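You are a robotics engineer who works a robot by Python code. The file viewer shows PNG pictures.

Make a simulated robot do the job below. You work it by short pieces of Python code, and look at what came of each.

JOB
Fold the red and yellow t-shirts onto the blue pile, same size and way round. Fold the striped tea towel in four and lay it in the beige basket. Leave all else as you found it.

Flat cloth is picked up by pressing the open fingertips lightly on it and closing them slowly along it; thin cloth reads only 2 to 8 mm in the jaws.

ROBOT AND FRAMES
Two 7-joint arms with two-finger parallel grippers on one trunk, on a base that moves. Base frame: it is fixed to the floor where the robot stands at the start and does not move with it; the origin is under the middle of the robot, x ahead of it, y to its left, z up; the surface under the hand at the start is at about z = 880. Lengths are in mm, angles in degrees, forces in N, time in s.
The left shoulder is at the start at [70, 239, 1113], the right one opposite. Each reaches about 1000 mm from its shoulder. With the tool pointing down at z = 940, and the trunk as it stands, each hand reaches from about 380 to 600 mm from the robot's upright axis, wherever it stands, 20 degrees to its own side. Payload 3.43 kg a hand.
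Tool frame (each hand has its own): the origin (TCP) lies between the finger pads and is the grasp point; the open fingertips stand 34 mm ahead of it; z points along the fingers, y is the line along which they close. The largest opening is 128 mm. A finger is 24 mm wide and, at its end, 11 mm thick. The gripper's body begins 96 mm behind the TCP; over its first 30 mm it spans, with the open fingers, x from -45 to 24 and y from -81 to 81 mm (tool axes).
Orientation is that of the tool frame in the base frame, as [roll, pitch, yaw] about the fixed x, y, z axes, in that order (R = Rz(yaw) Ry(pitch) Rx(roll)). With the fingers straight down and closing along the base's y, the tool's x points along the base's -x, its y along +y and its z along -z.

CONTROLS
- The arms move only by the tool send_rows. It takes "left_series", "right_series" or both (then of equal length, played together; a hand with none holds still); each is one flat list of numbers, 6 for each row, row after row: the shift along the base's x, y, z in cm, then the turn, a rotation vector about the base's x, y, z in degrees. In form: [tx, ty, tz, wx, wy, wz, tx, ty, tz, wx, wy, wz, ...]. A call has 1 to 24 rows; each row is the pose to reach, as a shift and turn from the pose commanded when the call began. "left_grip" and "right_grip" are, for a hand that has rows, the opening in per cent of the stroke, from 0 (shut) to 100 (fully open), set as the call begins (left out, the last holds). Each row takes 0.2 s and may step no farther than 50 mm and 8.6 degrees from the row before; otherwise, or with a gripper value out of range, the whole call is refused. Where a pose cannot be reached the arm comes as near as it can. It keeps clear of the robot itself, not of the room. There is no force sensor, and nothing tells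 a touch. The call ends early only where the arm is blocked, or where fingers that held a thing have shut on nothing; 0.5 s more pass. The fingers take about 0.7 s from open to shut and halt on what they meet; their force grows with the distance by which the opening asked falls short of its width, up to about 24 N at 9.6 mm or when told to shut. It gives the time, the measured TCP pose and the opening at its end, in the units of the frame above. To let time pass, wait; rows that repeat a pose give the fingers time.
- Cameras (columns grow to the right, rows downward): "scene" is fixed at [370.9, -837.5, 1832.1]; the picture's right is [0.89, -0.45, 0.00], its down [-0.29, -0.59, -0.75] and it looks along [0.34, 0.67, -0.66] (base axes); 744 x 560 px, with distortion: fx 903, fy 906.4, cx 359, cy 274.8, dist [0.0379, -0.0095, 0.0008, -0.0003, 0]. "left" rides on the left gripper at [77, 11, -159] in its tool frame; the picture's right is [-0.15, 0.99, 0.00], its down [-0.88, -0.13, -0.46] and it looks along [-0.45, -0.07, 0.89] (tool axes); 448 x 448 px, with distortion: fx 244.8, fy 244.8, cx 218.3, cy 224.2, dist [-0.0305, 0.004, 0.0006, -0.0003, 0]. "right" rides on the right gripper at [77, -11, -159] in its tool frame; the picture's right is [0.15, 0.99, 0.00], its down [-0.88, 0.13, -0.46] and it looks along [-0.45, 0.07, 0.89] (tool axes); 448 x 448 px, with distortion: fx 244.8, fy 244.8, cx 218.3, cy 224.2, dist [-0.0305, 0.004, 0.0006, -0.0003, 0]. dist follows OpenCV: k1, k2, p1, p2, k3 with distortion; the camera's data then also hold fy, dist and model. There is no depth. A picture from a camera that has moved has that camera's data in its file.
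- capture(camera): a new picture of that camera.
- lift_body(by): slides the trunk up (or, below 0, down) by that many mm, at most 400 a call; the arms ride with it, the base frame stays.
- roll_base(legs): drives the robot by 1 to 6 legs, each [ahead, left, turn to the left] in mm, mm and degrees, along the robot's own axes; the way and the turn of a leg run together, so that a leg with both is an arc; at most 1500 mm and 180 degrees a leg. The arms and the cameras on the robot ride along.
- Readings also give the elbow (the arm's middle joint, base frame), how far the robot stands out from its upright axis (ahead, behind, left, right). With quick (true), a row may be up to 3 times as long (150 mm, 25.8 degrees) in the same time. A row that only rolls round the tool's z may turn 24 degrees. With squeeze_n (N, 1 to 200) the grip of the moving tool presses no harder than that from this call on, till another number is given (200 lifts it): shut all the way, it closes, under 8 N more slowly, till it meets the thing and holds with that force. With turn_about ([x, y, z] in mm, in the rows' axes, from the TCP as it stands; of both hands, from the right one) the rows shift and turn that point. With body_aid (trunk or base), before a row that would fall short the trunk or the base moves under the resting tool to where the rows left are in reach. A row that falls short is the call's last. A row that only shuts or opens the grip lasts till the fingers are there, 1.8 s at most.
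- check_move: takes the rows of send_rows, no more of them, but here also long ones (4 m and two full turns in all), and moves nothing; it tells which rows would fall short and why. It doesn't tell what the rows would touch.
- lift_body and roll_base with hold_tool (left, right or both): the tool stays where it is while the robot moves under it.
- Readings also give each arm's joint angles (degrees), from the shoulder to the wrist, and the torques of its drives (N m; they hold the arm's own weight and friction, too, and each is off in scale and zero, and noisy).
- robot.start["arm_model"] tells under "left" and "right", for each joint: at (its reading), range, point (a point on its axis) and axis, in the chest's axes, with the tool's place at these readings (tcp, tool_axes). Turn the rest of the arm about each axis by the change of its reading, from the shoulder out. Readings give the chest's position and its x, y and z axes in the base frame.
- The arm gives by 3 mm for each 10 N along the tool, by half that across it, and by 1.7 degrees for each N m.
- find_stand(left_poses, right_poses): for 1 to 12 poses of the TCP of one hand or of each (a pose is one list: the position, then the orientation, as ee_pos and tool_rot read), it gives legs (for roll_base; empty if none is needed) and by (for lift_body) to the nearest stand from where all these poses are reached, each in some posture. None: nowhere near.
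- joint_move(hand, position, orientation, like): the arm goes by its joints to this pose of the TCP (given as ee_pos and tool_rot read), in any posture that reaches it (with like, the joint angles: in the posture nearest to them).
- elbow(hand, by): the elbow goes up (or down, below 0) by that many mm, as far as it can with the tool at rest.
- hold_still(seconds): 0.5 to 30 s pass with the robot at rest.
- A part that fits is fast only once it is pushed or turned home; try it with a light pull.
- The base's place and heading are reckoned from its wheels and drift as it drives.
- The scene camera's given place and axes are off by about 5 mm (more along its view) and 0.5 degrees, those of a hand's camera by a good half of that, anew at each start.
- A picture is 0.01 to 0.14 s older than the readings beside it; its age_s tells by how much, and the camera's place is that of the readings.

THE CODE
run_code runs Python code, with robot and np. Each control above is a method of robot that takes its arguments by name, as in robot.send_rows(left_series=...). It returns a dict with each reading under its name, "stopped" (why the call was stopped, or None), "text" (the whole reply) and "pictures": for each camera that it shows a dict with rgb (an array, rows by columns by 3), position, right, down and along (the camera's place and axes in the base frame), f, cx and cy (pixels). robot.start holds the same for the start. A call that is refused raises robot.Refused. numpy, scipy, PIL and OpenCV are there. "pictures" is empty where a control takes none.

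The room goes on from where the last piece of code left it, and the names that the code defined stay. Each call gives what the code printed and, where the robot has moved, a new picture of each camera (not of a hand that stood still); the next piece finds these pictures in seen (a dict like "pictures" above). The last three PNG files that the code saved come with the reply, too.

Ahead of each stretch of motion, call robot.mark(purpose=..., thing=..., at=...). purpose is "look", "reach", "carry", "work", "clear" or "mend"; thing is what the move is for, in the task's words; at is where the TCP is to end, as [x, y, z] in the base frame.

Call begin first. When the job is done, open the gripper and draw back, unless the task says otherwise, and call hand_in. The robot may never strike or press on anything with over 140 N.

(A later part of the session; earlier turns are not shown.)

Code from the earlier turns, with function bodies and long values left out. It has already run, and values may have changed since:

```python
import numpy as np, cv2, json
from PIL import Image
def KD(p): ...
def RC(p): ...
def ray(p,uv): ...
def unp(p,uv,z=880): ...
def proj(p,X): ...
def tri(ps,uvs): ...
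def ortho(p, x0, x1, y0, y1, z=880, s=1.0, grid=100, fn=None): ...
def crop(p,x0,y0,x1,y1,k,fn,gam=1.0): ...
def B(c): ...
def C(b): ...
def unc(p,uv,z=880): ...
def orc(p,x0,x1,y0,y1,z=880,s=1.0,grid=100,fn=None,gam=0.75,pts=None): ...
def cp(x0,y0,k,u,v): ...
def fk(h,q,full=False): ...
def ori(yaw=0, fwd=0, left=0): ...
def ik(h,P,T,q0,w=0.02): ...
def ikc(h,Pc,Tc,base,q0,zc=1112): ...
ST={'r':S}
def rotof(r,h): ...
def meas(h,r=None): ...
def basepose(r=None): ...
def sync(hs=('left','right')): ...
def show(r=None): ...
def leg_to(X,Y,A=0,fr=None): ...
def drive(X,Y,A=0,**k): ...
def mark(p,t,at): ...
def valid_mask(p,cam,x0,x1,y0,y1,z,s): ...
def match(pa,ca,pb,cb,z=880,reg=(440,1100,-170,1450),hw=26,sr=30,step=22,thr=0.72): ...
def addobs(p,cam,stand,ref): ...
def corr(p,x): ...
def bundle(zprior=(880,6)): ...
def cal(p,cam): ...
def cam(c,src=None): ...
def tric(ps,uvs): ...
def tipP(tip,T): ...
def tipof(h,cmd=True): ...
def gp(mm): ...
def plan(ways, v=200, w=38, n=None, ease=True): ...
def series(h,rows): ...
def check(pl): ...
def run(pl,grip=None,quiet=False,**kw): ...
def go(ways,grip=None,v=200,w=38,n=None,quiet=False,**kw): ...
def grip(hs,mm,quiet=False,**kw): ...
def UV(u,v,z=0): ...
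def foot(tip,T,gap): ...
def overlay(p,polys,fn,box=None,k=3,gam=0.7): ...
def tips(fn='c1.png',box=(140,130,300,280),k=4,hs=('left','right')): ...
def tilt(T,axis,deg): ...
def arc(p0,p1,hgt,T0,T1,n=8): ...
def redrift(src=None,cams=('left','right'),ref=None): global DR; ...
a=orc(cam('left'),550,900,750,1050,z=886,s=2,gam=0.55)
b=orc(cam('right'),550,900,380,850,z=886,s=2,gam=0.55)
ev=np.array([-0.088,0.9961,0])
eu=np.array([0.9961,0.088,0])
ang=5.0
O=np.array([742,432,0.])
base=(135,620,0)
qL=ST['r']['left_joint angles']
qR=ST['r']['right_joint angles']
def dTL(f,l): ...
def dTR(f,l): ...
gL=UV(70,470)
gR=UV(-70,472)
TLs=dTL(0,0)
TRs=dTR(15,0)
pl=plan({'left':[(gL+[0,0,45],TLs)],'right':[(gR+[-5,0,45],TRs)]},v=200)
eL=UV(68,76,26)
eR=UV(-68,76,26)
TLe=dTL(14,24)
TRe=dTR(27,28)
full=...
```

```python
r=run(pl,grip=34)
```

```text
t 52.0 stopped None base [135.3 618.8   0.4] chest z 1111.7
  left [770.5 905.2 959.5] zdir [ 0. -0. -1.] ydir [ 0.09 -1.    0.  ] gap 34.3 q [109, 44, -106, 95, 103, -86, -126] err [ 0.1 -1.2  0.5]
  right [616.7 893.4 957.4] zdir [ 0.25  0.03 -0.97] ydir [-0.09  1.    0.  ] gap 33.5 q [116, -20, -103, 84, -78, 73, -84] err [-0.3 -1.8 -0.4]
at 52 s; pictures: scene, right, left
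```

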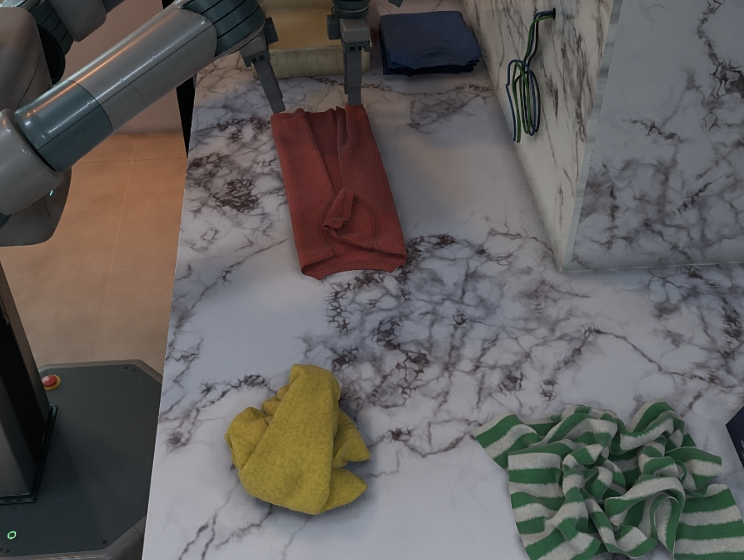

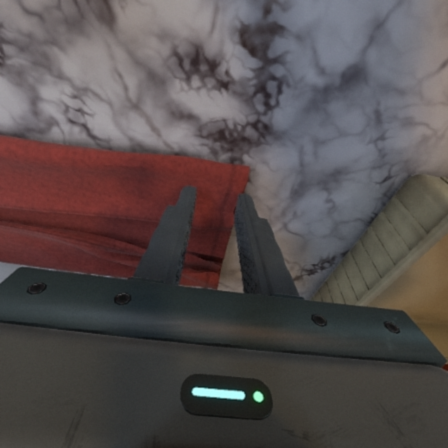

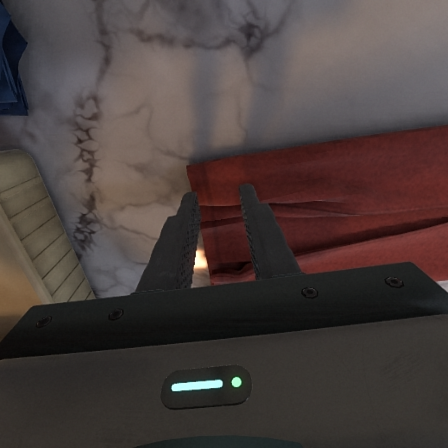

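```python
redrift()
def landing(d,gap,fn='c1.png',box=(120,110,320,290),k=4):
    ims=[]
    for h,(t,T) in d.items():
        t2=np.array(t,float)+(tipof(h,False)-tipof(h))*[1,1,0]
        ims.append(overlay(cam(h),foot(t2,T,gap),None,box,k,0.55))
    Image.fromarray(np.hstack(ims)).save(fn)
landing({'left':(gL+[0,0,6],TLs),'right':(gR+[0,0,6],TRs)},34)
```

```text
n 111 extra drift [-2.64 -2.46 -0.2 ] median [-1.6 -2. ]
DR [-5.05 -5.13 -0.97]
at 52 s; pictures: c1.png
```

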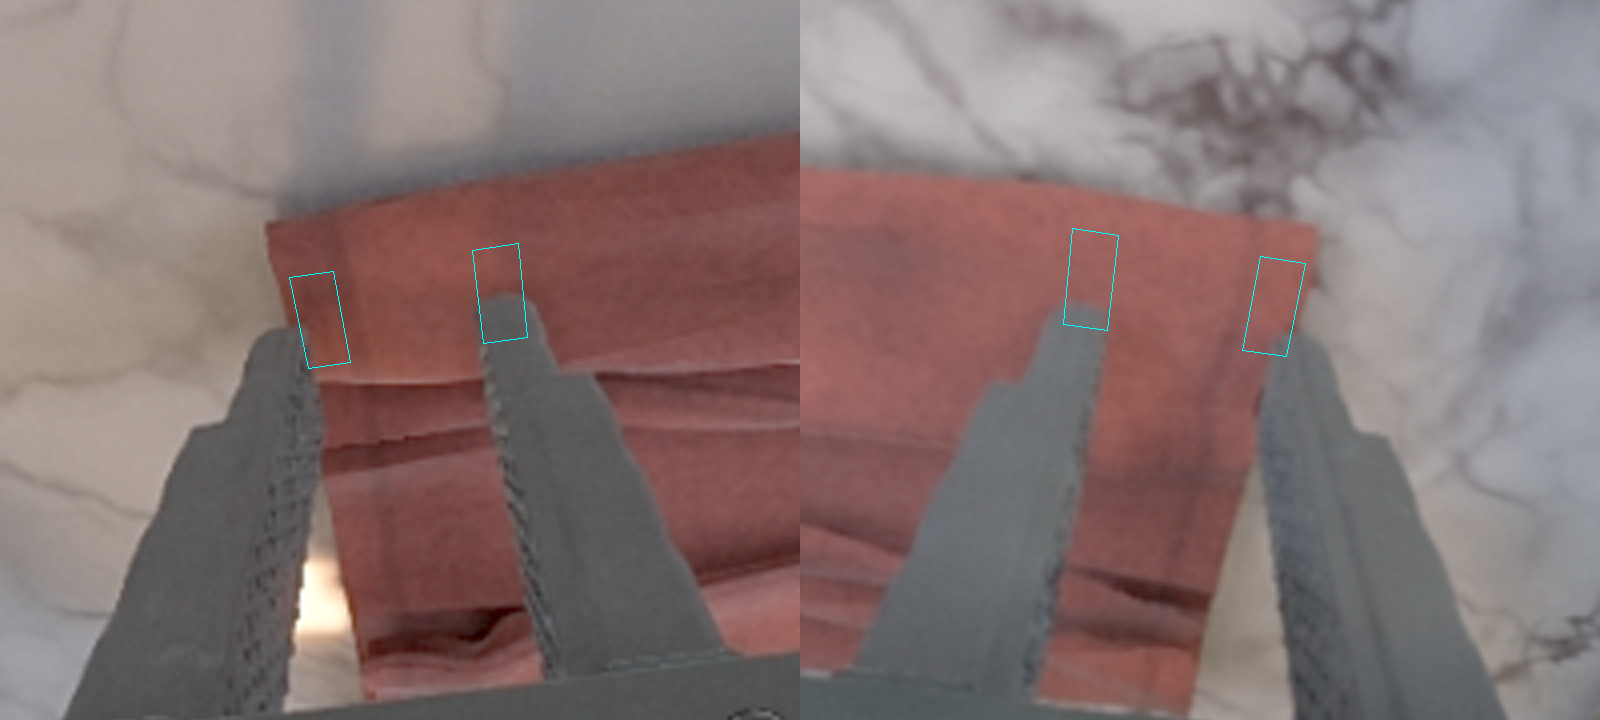

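```python
gL=gL+4*ev+[2,0,0]; gR=gR+4*ev+[2,0,0]
r=go({'left':[(gL+[0,0,1.5],TLs)],'right':[(gR+[0,0,4],TRs)]},v=60)
r=grip(['left','right'],0,squeeze_n=14)
```

```text
t 53.3 stopped None base [135.3 618.8   0.4] chest z 1112.2
  left [771.3 908.7 919.8] zdir [ 0.   -0.01 -1.  ] ydir [ 0.09 -1.    0.01] gap 34.2 q [106, 45, -108, 96, 101, -82, -126] err [-0.7 -1.6  4.3]
  right [623.  896.7 919.4] zdir [ 0.26  0.03 -0.97] ydir [-0.09  1.    0.  ] gap 33.7 q [112, -22, -106, 82, -80, 71, -83] err [-0.7 -2.5  2.6]
t 55.5 stopped None base [135.3 618.8   0.4] chest z 1111.9
  left [771.7 908.5 919.7] zdir [ 0. -0. -1.] ydir [ 0.09 -1.    0.  ] gap 2.5 q [106, 45, -108, 96, 101, -83, -126] err [-0.3 -1.9  4.2]
  right [623.1 897.1 919.1] zdir [ 0.26  0.02 -0.97] ydir [-0.09  1.   -0.  ] gap 2.6 q [113, -22, -106, 82, -80, 71, -83] err [-0.5 -2.1  2.3]
at 56 s; pictures: scene, right, left
```

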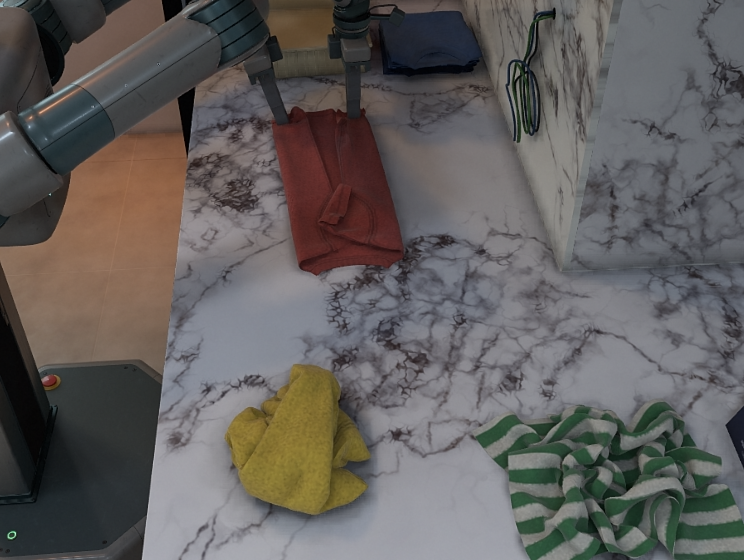

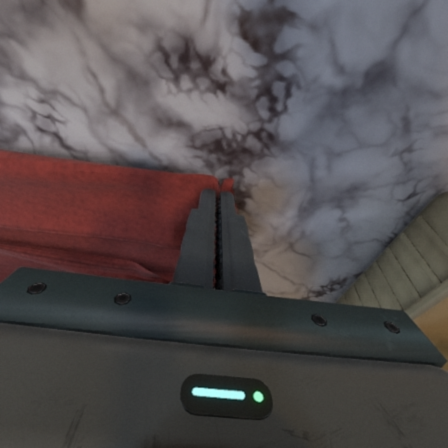

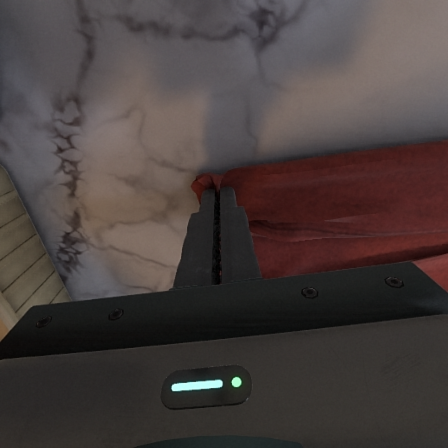

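```python
tips(box=(150,140,290,300),k=5)
orc(cam('scene'),500,1000,350,1050,z=884,s=1.8,fn='o1.png',gam=.55);
```

```text
at 56 s; pictures: c1.png, o1.png
```

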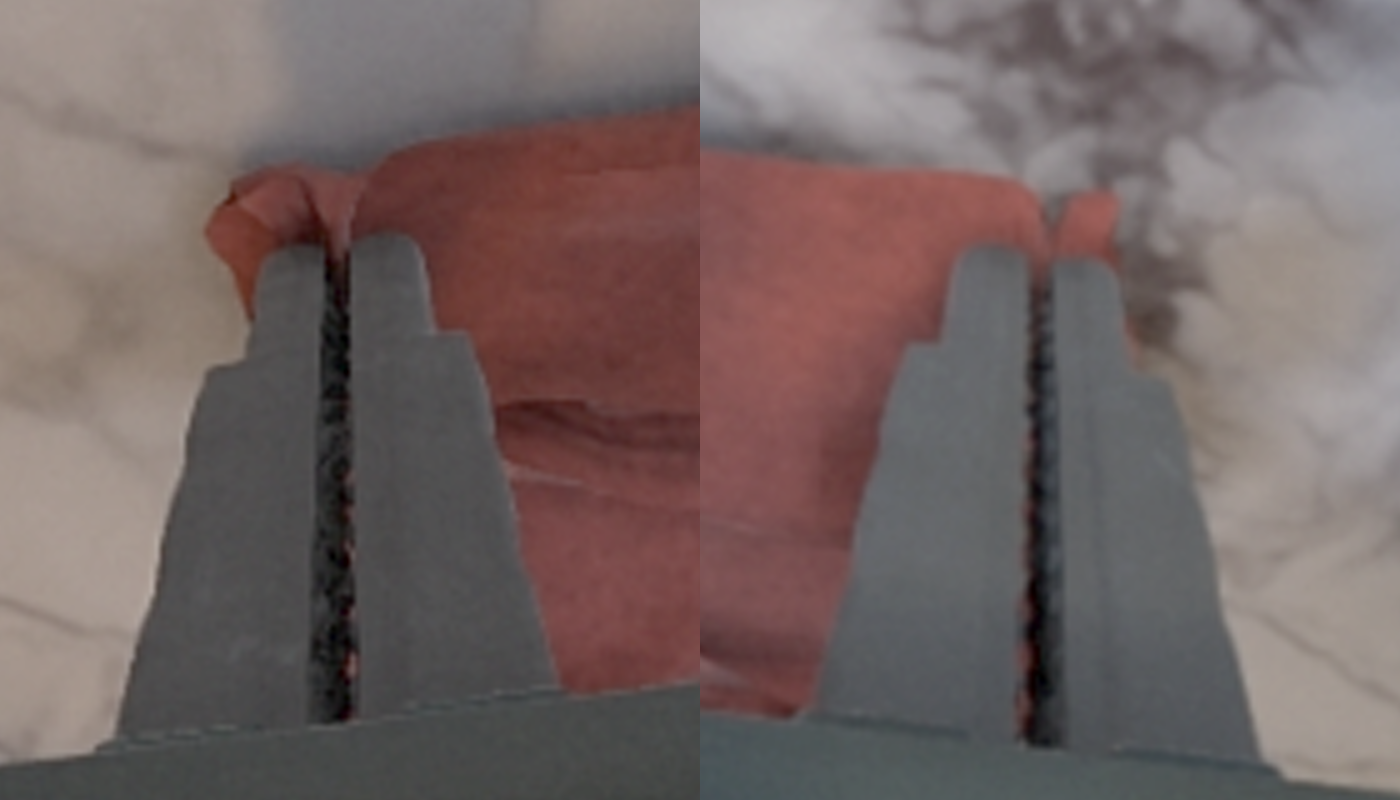

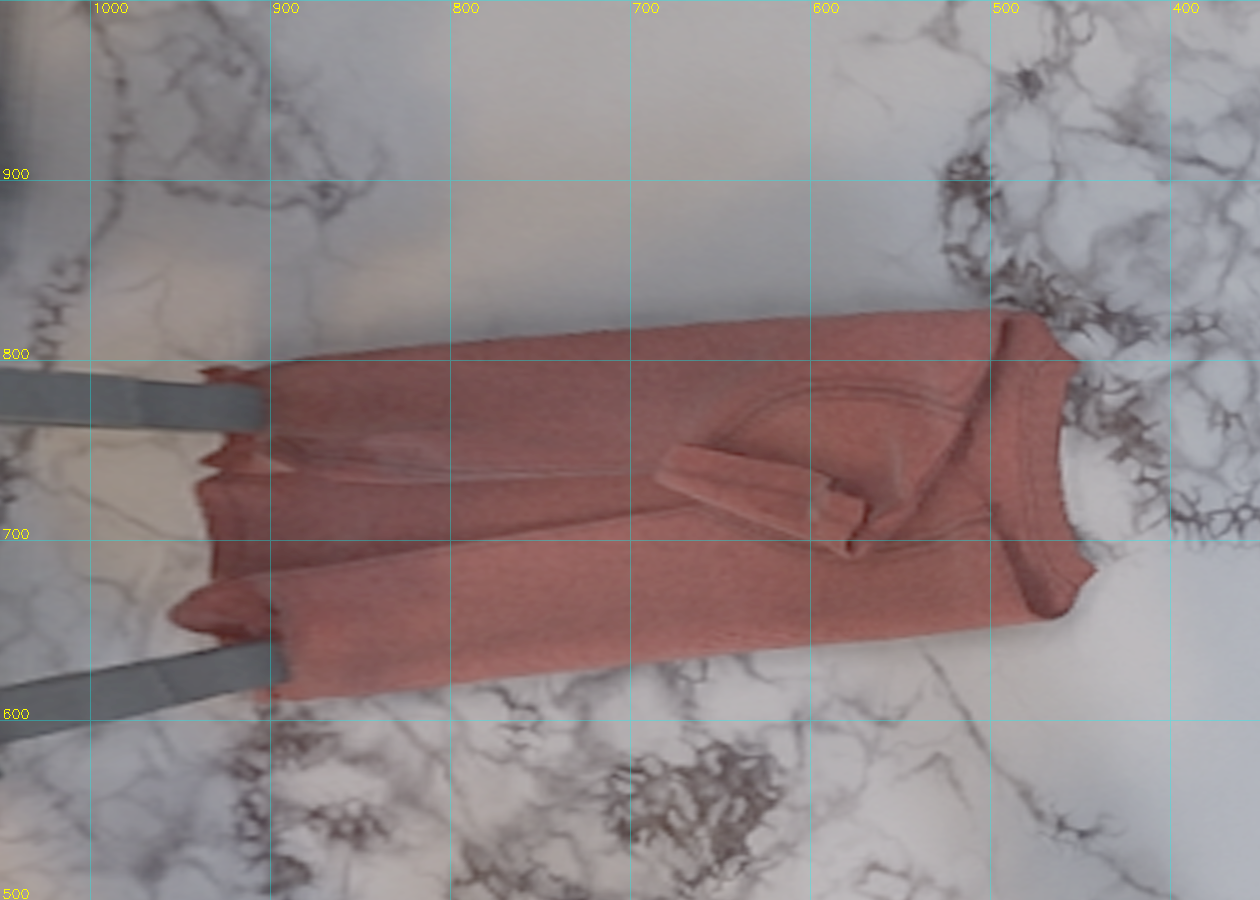

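```python
eL=UV(70,76,30); eR=UV(-68,76,30)
pl=plan({'left':arc(tipof('left')+[0,0,4],eL,165,TLs,TLe),'right':arc(tipof('right')+[0,0,3],eR,165,TRs,TRe)},v=160)
print(len(pl['left']))
r=check(pl)
mark('work','red t-shirt',tipP(eL,TLe))
if 'every row' in r['text']: r=run({h:pl[h][:-3] for h in pl},squeeze_n=200)
```

```text
18
every row is in reach
t 59.9 stopped None base [135.3 618.8   0.4] chest z 1113.0
  left [ 796.6  524.7 1021.6] zdir [ 0.18  0.35 -0.92] ydir [ 0.08 -0.94 -0.34] gap 2.3 q [113, -12, -108, 60, 103, -98, -111] err [-0.5 -2.1  0.7]
  right [ 653.   511.1 1017.6] zdir [ 0.39  0.39 -0.84] ydir [-0.07  0.92  0.4 ] gap 2.5 q [116, 47, -102, 134, -96, 58, -87] err [ 0.9 -2.2 -0.4]
at 60 s; pictures: scene, right, left
```

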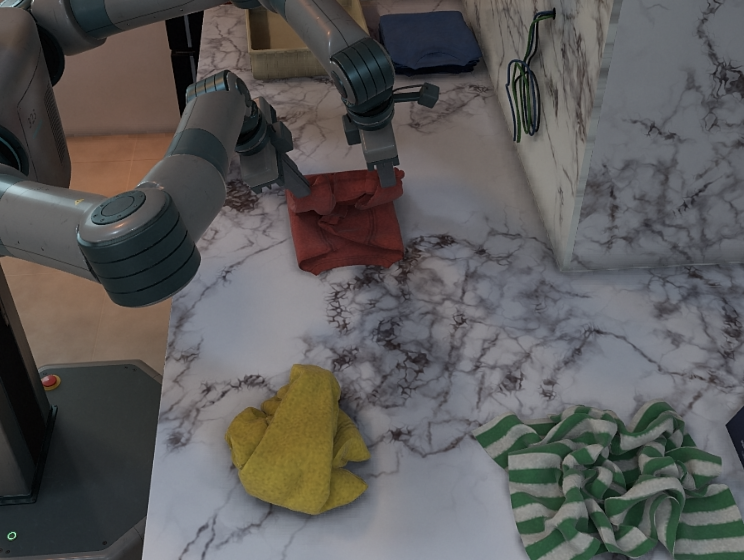

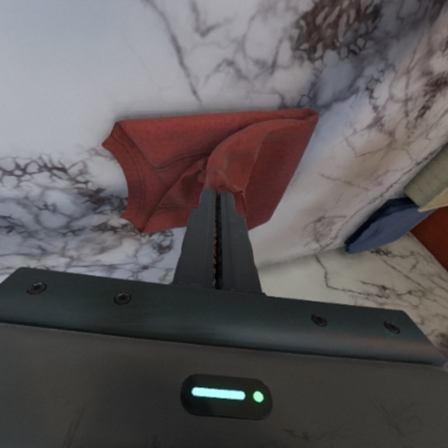

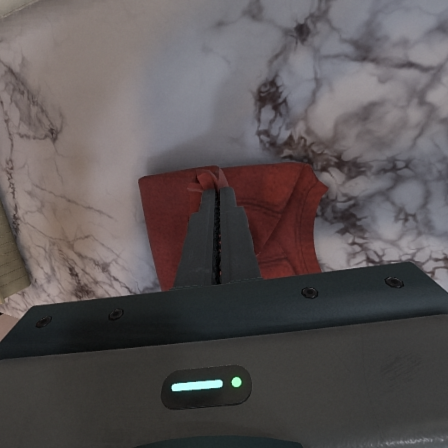

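```python
a=orc(cam('left'),580,900,380,780,z=888,s=1.8,gam=0.55);b=orc(cam('right'),580,900,380,780,z=888,s=1.8,gam=0.55)
Image.fromarray(np.hstack([a,b])).save('o1.png')
crop(seen['scene'],260,150,430,290,6,'c1.png',0.55)
print(tipof('left',False),tipof('right',False),eL,eR)
```

```text
[802.59254321 536.46583329 990.27749107] [666.151303   524.35810678 989.20404789] [805.039  513.8636 910.    ] [667.5772 501.7196 910.    ]
at 60 s; pictures: o1.png, c1.png
```

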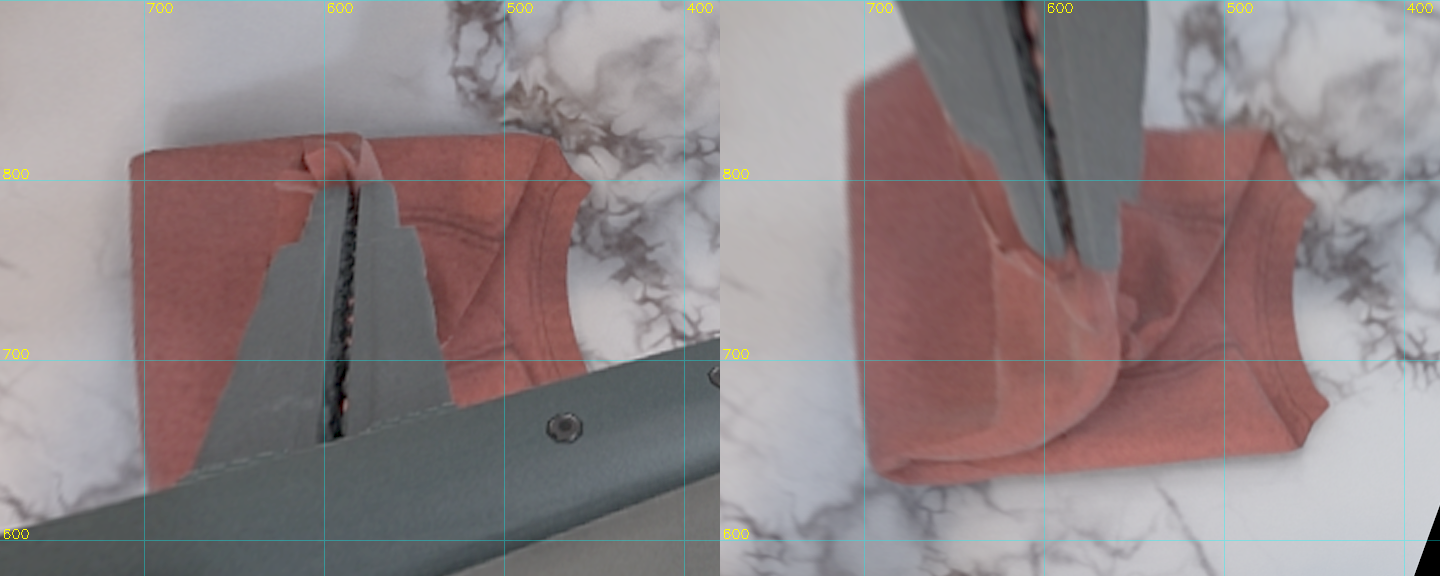

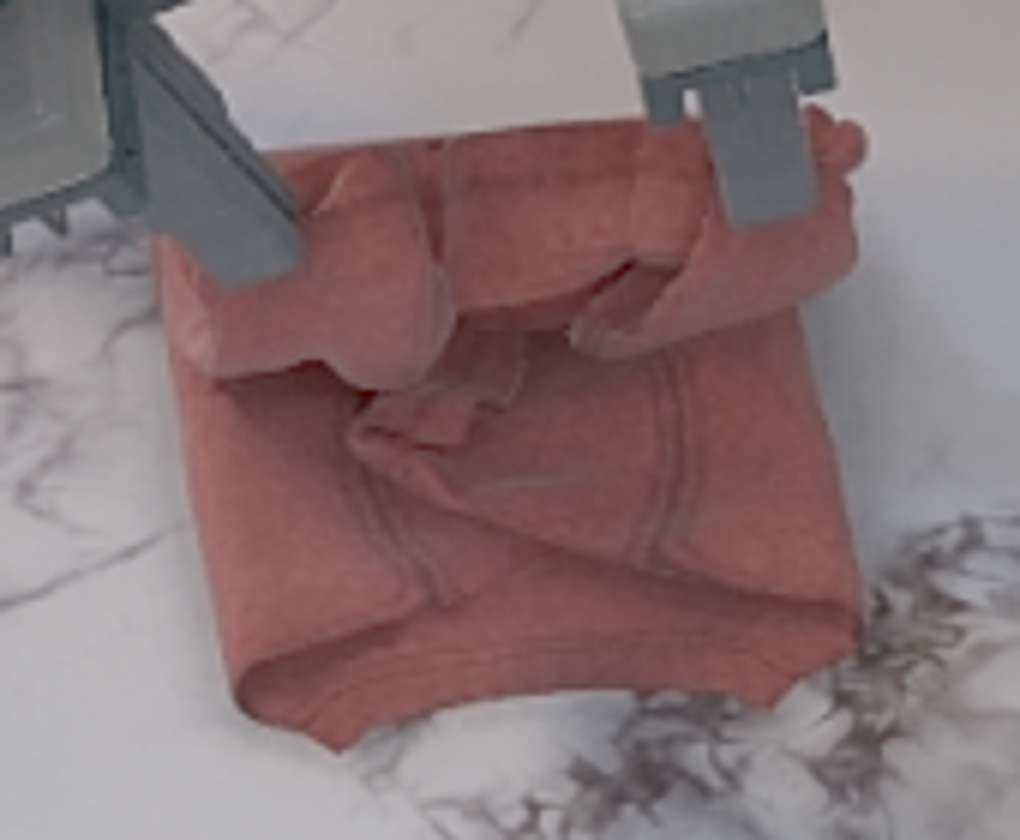

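```python
eL=UV(70,68,27); eR=UV(-70,66,27)
for lt in (38,32,26):
    TLe=dTL(20,lt); TRe=dTR(25,42)
    pl=plan({'left':[(eL,TLe)],'right':[(eR,TRe)]},v=120)
    r=check(pl)
    if 'every row' in r['text']: r=run(pl); break
```

```text
left hand would fall short: row 4 (row 4: joint 2, 6 at its end (1 is at the shoulder); short by 10.0 mm and 2.0 degrees; no clear posture reaches the last pose from here; it does with the base 0.0 mm ahead and -100.0 to the left; it does with the tool turned by [-13.0, 7.0, -4.0] degrees about the base axes; with body_aid the robot looks for a place from which the rows are in reach)
every row is in reach
t 61.9 stopped None base [135.3 618.8   0.4] chest z 1111.9
  left [795.3 485.6 934.9] zdir [ 0.3   0.53 -0.8 ] ydir [ 0.08 -0.84 -0.53] gap 2.3 q [105, -23, -115, 53, 92, -100, -110] err [-0.3 -2.4  0.8]
  right [654.  467.3 929.9] zdir [ 0.37  0.64 -0.67] ydir [-0.07  0.74  0.67] gap 2.4 q [100, 63, -106, 135, -107, 36, -96] err [ 0.1 -2.5  0. ]
at 62 s; pictures: scene, right, left
```

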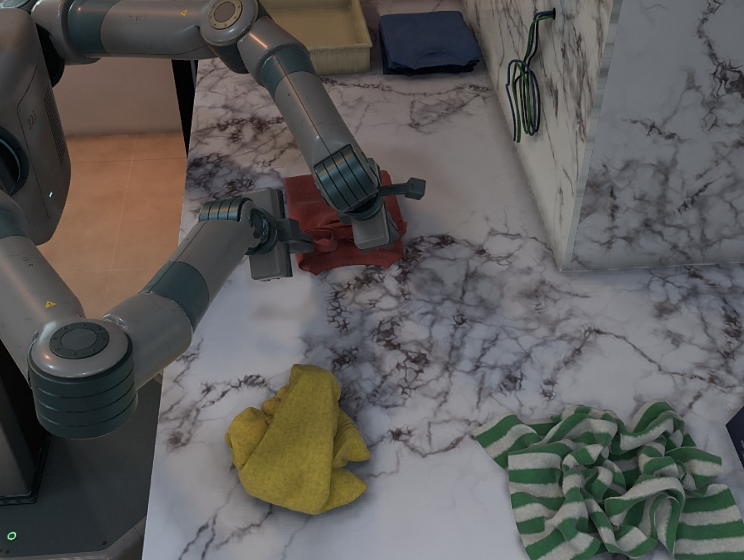

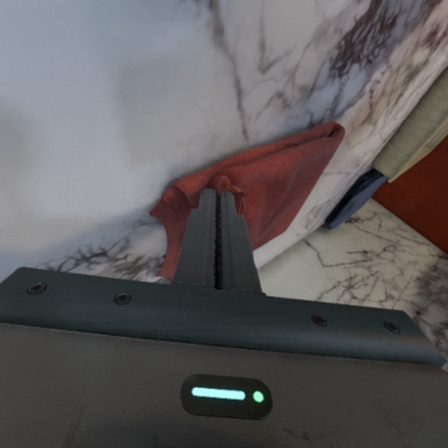

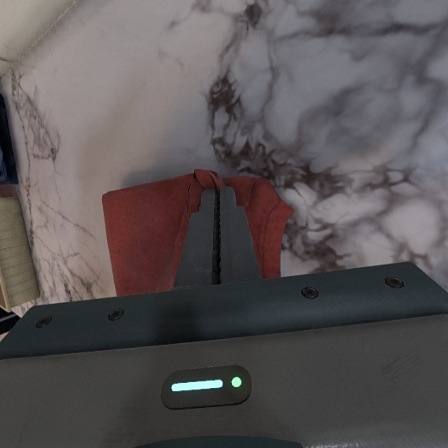

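```python
TL=ori(-90+ang);TR=ori(-90+ang)
mark('clear','red t-shirt',(790,680,1030))
tl,tr=tipof('left'),tipof('right')
pl=plan({'left':[(tl+[-3,-10,20],dTL(20,26)),(tl+[-8,5,65],dTL(16,16)),([785,690,1000],TL)],
         'right':[(tr+[-6,-14,18],TRe),(tr+[-8,-22,60],dTR(20,30)),([770,480,1000],TR)]},v=[70,140,200],w=42)
r=check(pl)
if 'every row' in r['text']: r=run(pl,grip=20)
```

```text
every row is in reach
t 66.5 stopped None base [135.3 618.8   0.4] chest z 1111.8
  left [ 784.3  688.3 1034.9] zdir [-0.  0. -1.] ydir [ 1.    0.09 -0.  ] gap 20.4 q [114, 19, -104, 83, 113, -88, -24] err [-0.7 -1.7  0.9]
  right [ 770.1  478.5 1033.4] zdir [-0. -0. -1.] ydir [ 1.    0.09 -0.  ] gap 20.4 q [119, 27, -111, 90, -64, 84, -38] err [ 0.1 -1.5 -0.6]
at 66 s; pictures: scene, right, left
```

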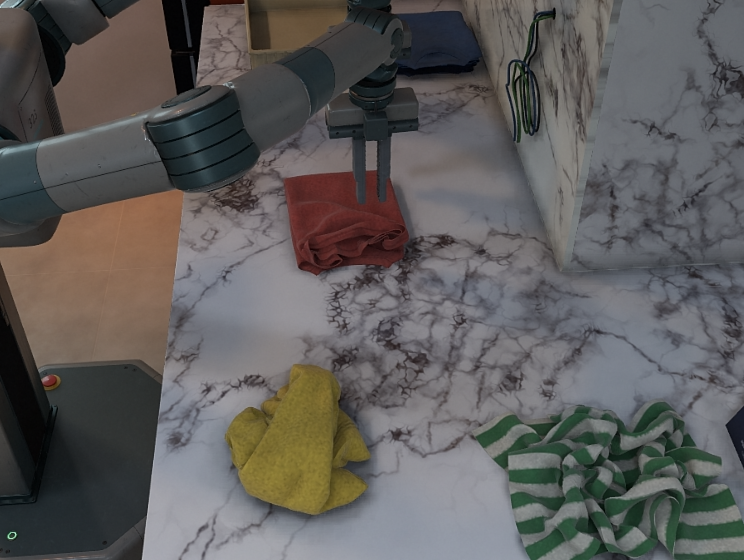

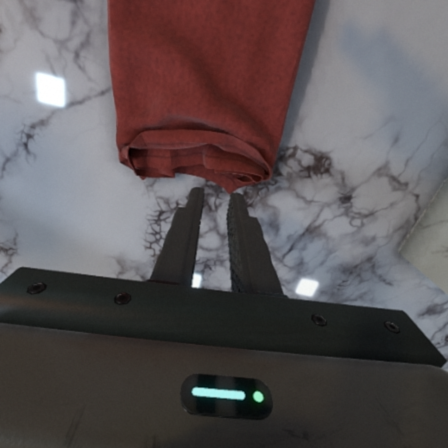

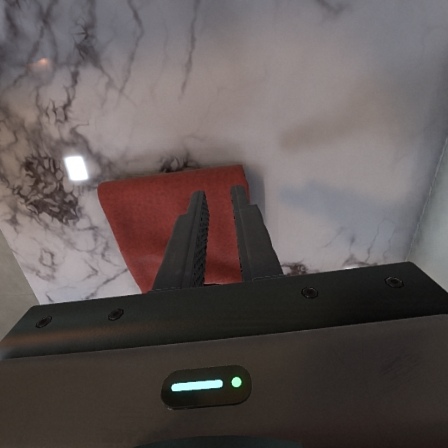

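```python
a=orc(cam('left'),580,900,380,780,z=890,s=1.8,gam=0.55);b=orc(cam('right'),580,900,380,780,z=895,s=1.8,gam=0.55)
Image.fromarray(np.hstack([a,b])).save('o1.png')
crop(seen['scene'],270,160,430,290,8,'c1.png',0.55)
crop(seen['right'],100,80,310,210,6,'c2.png',0.55)
```

```text
at 66 s; pictures: o1.png, c1.png, c2.png
```

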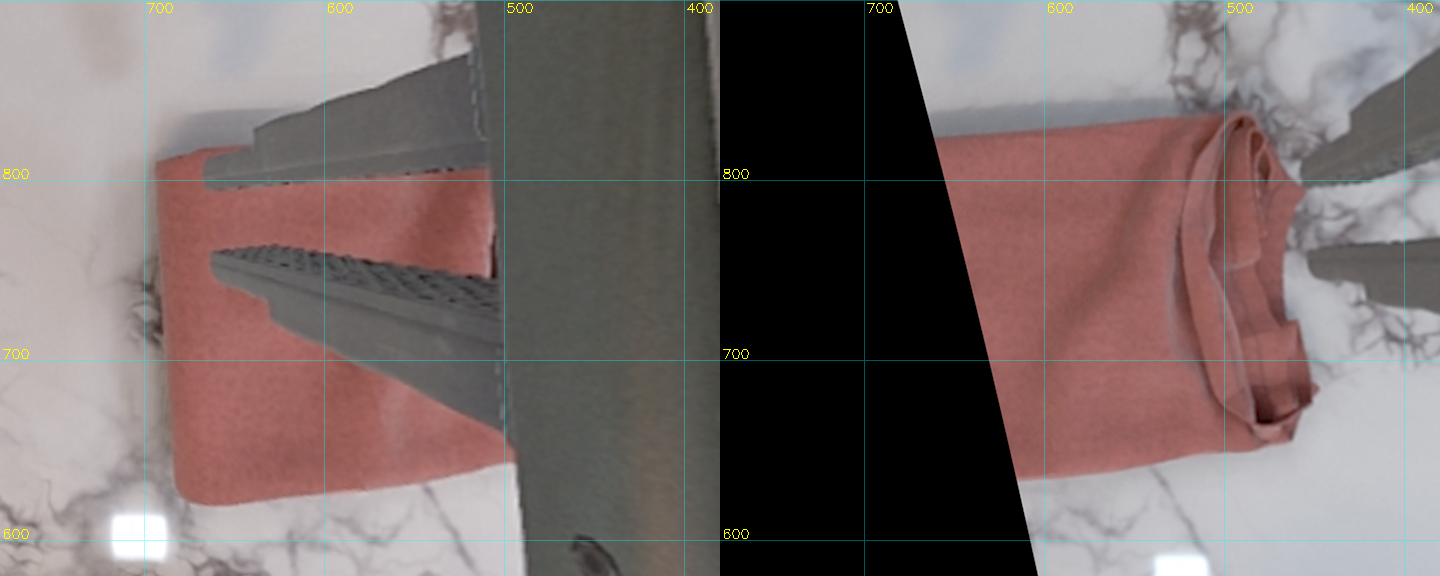

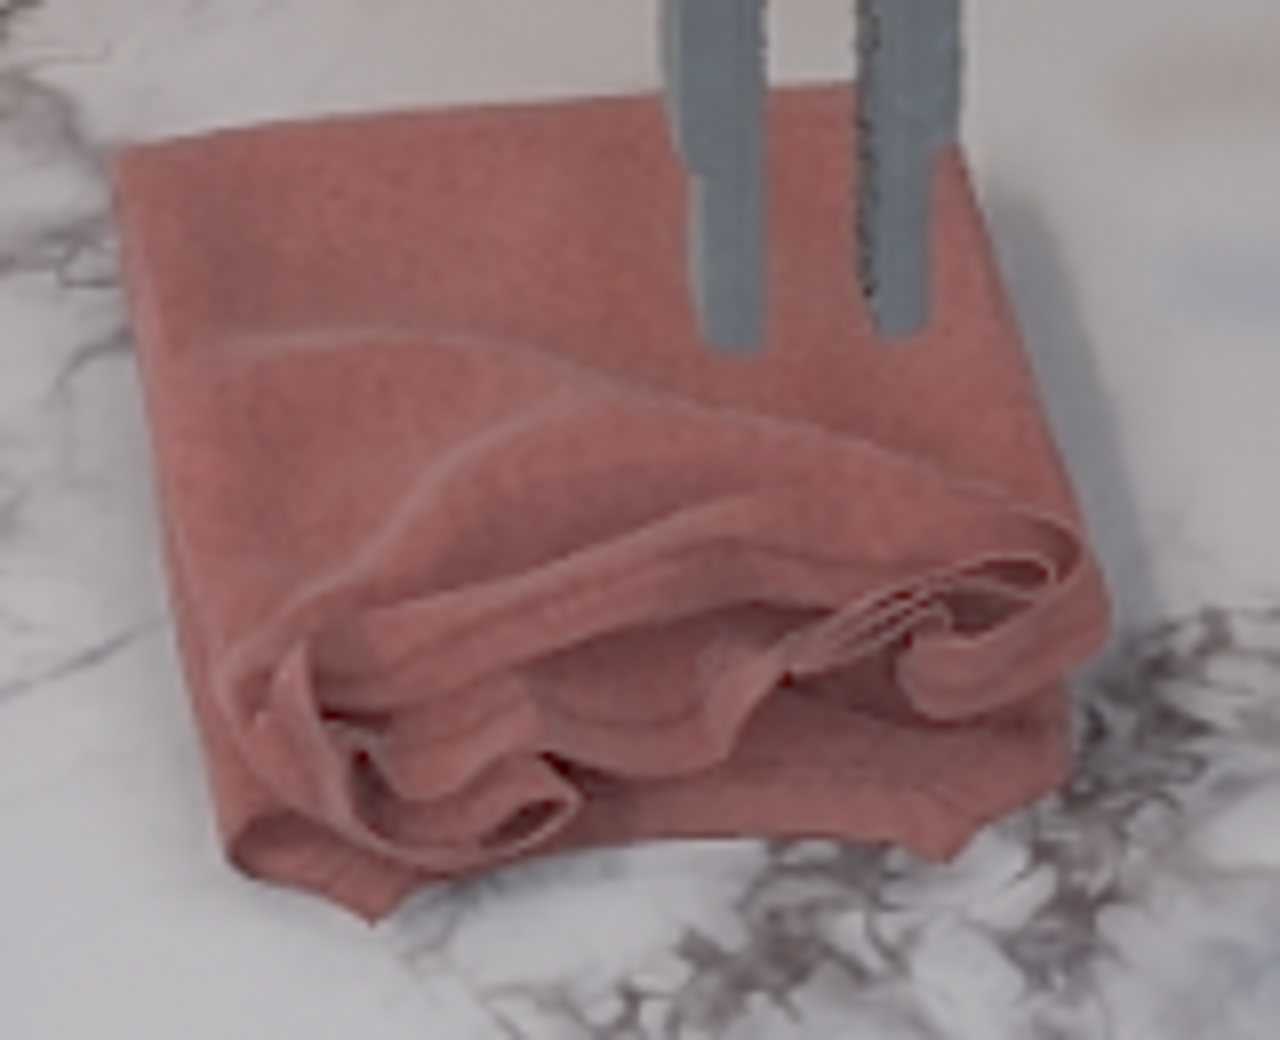

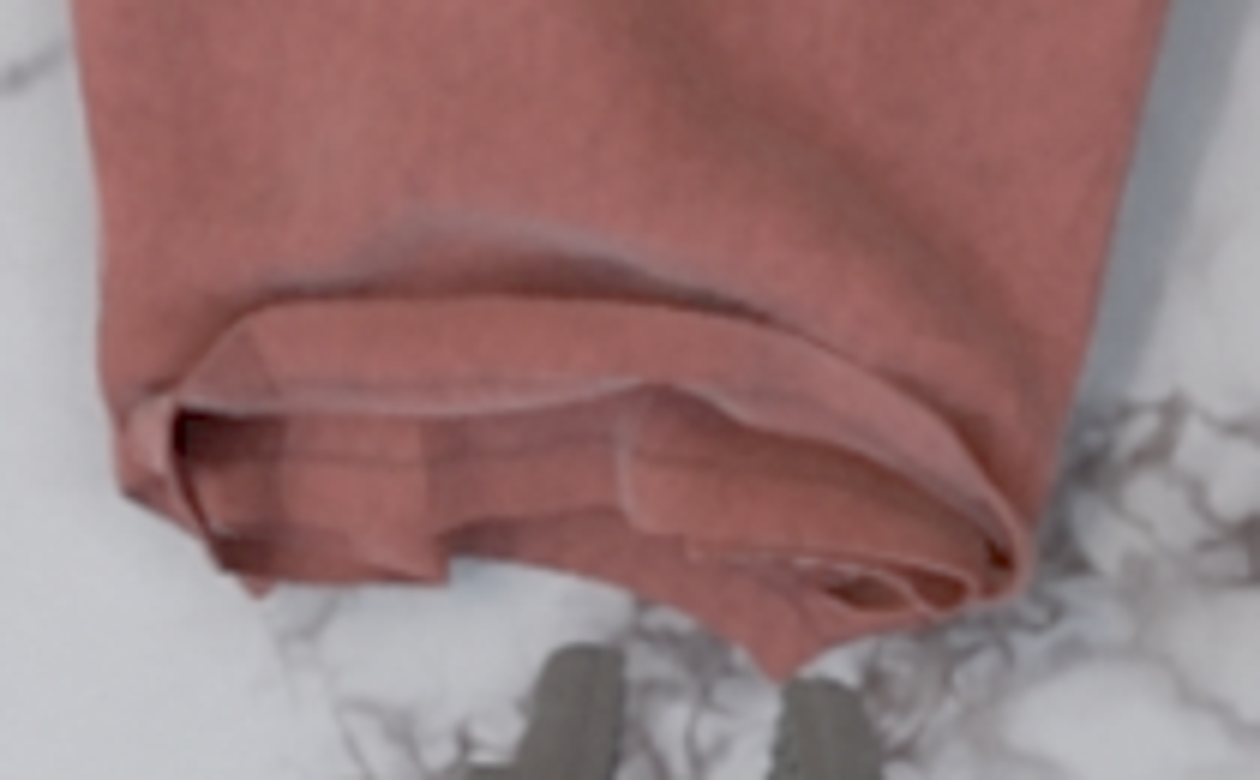

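```python
Tb=tilt(TL,ev,18); Tb0=tilt(ori(-90),[0,1,0],18)
cL=np.array([801,665,892.5]); cR=np.array([817,498,892.5])
mark('reach','red t-shirt',tipP(cL,Tb))
pl=plan({'left':[(cL+[4,0,45],Tb),(cL,Tb)],'right':[(cR+[4,0,45],Tb),(cR,Tb)]},v=[150,70])
r=check(pl)
if 'every row' in r['text']: r=run(pl,grip=50)
```

```text
every row is in reach
t 68.1 stopped None base [135.3 618.8   0.4] chest z 1112.0
  left [810.6 664.5 925.1] zdir [-0.31 -0.02 -0.95] ydir [ 0.95  0.08 -0.31] gap 50.3 q [100, 10, -105, 59, 120, -95, -38] err [-0.9 -1.5  0.3]
  right [827.1 497.7 924.6] zdir [-0.31 -0.03 -0.95] ydir [ 0.95  0.08 -0.31] gap 50.5 q [103, 13, -113, 58, -58, 95, -55] err [-0.3 -1.3 -0.2]
at 68 s; pictures: scene, right, left
```

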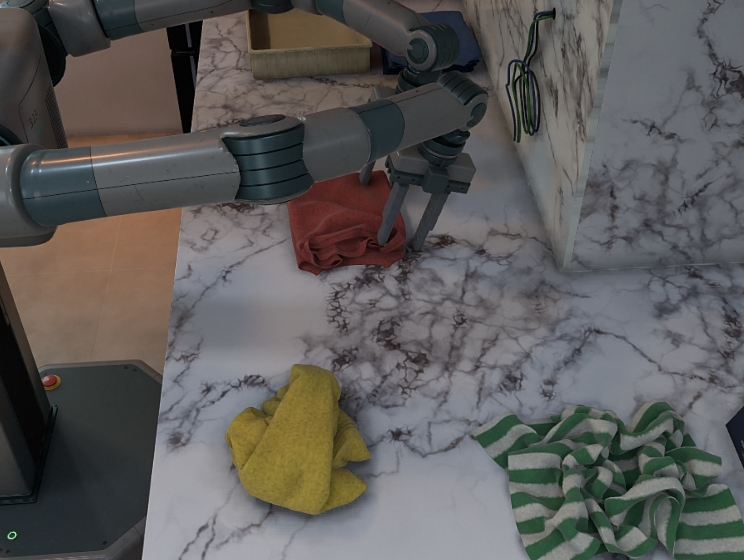

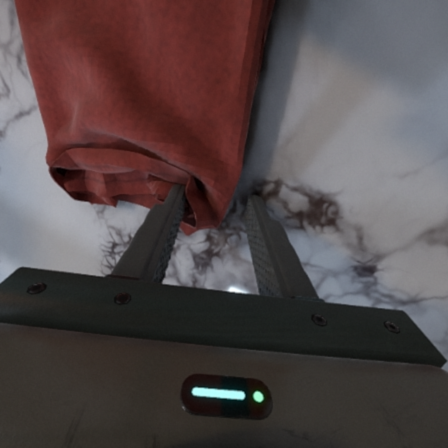

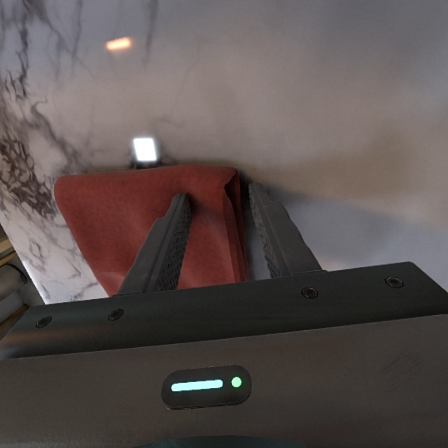

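```python
mark('carry','red t-shirt',tipP([570,665,892],Tb0))
r=go({'left':[([640,655,891.7],Tb0)],'right':[([642,488,891],Tb0)]},grip={'left':44,'right':40},v=120)
```

```text
t 70.2 stopped None base [135.3 618.8   0.4] chest z 1112.3
  left [649.7 653.7 925. ] zdir [-0.31  0.   -0.95] ydir [ 0.95  0.01 -0.31] gap 44.3 q [105, 19, -104, 99, 120, -84, -16] err [-0.8 -1.3  1. ]
  right [652.7 485.9 922.9] zdir [-0.31 -0.   -0.95] ydir [ 0.95 -0.   -0.31] gap 39.5 q [112, 29, -115, 104, -58, 80, -26] err [ 0.2 -2.1 -0.4]
at 70 s; pictures: scene, right, left
```

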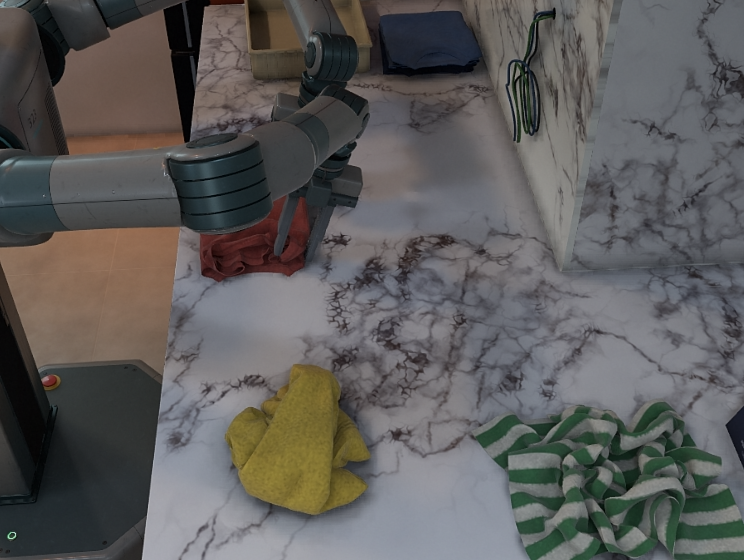

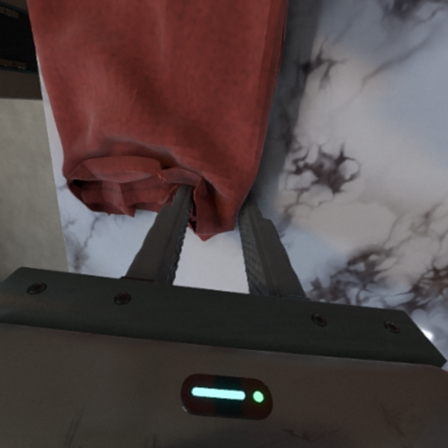

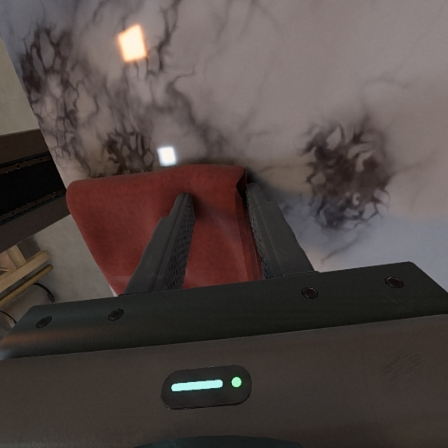

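```python
a=orc(cam('left'),380,750,380,780,z=882,s=1.8,gam=0.55);b=orc(cam('right'),380,750,380,780,z=882,s=1.8,gam=0.55)
Image.fromarray(np.hstack([a,b])).save('o1.png')
orc(cam('scene'),380,750,380,780,z=885,s=2.2,gam=0.55,fn='o2.png');
```

```text
at 70 s; pictures: o1.png, o2.png
```

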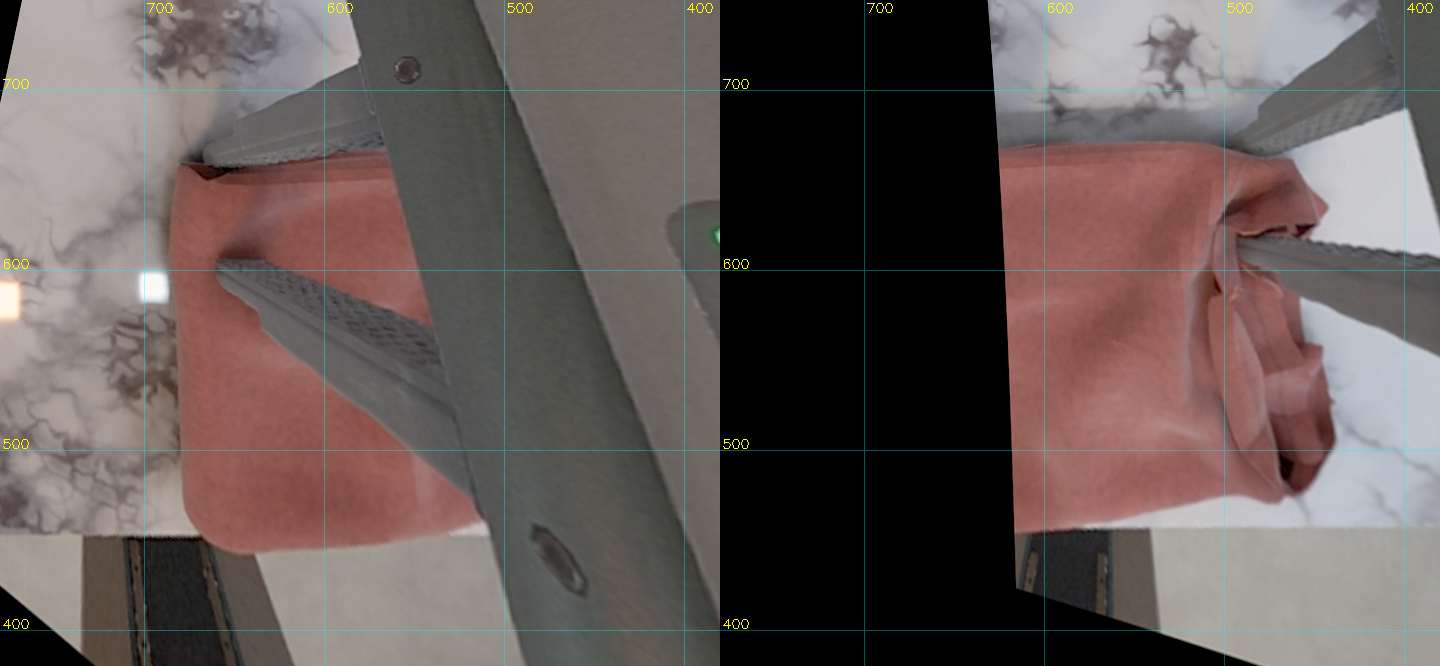

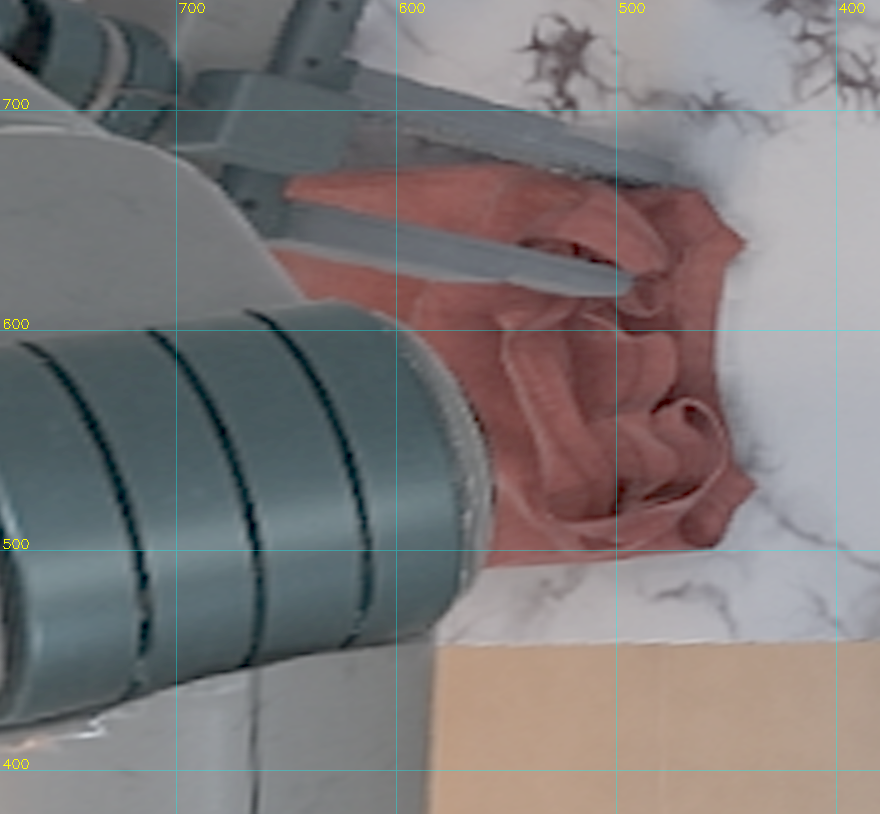

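```python
Tb1=tilt(ori(-92),[0,1,0],18)
r=go({'left':[([580,657,891.7],Tb1)],'right':[([558,492,891],Tb1)]},v=100,quiet=True)
mark('clear','red t-shirt',(540,660,1010))
pl=plan({'left':[([590,657,930],Tb1),([530,662,985],ori(-90,8))],'right':[([568,492,930],Tb1),([520,488,985],ori(-90,8))]},v=[120,180])
r=check(pl)
if 'every row' in r['text']: r=run(pl,grip=56)
```

```text
every row is in reach
t 73.8 stopped None base [135.4 618.8   0.4] chest z 1111.7
  left [ 525.2  660.2 1019.2] zdir [ 0.14 -0.   -0.99] ydir [ 0.99 -0.    0.14] gap 56.3 q [126, 21, -99, 133, 110, -74, 17] err [-0.1 -1.8  0.5]
  right [ 515.2  485.3 1017.7] zdir [ 0.14 -0.   -0.99] ydir [ 0.99 -0.    0.14] gap 56.5 q [134, 34, -110, 142, -69, 69, 8] err [-0.1 -2.7 -1. ]
at 74 s; pictures: scene, right, left
```

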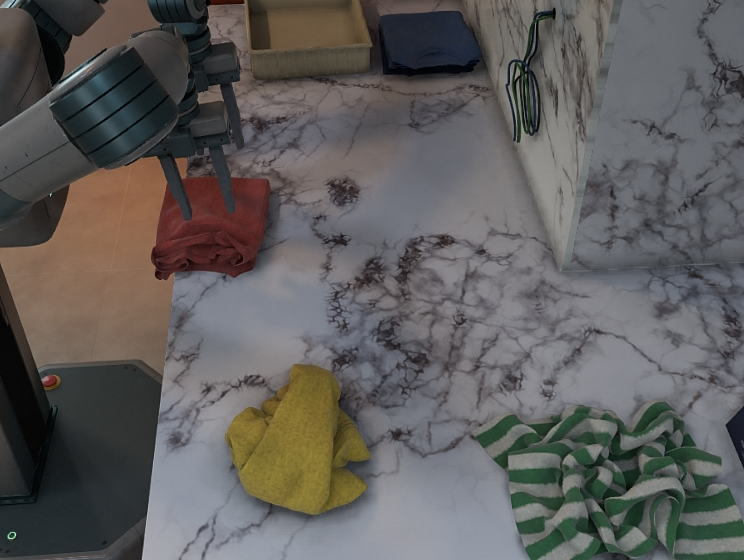

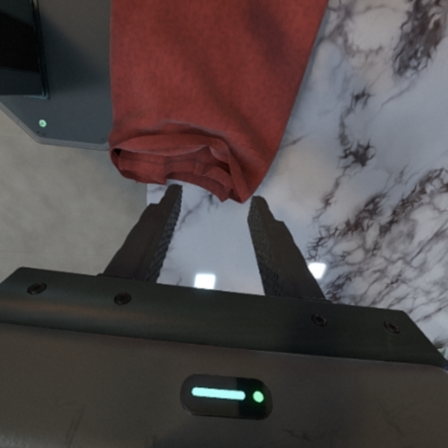

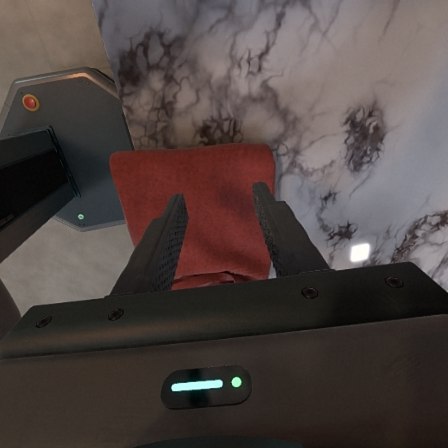

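```python
a=orc(cam('left'),350,700,380,780,z=890,s=1.8,gam=0.55);b=orc(cam('right'),350,700,380,780,z=890,s=1.8,gam=0.55)
Image.fromarray(np.hstack([a,b])).save('o1.png')
crop(seen['scene'],140,170,300,300,7,'c1.png',0.55)
```

```text
at 74 s; pictures: o1.png, c1.png
```

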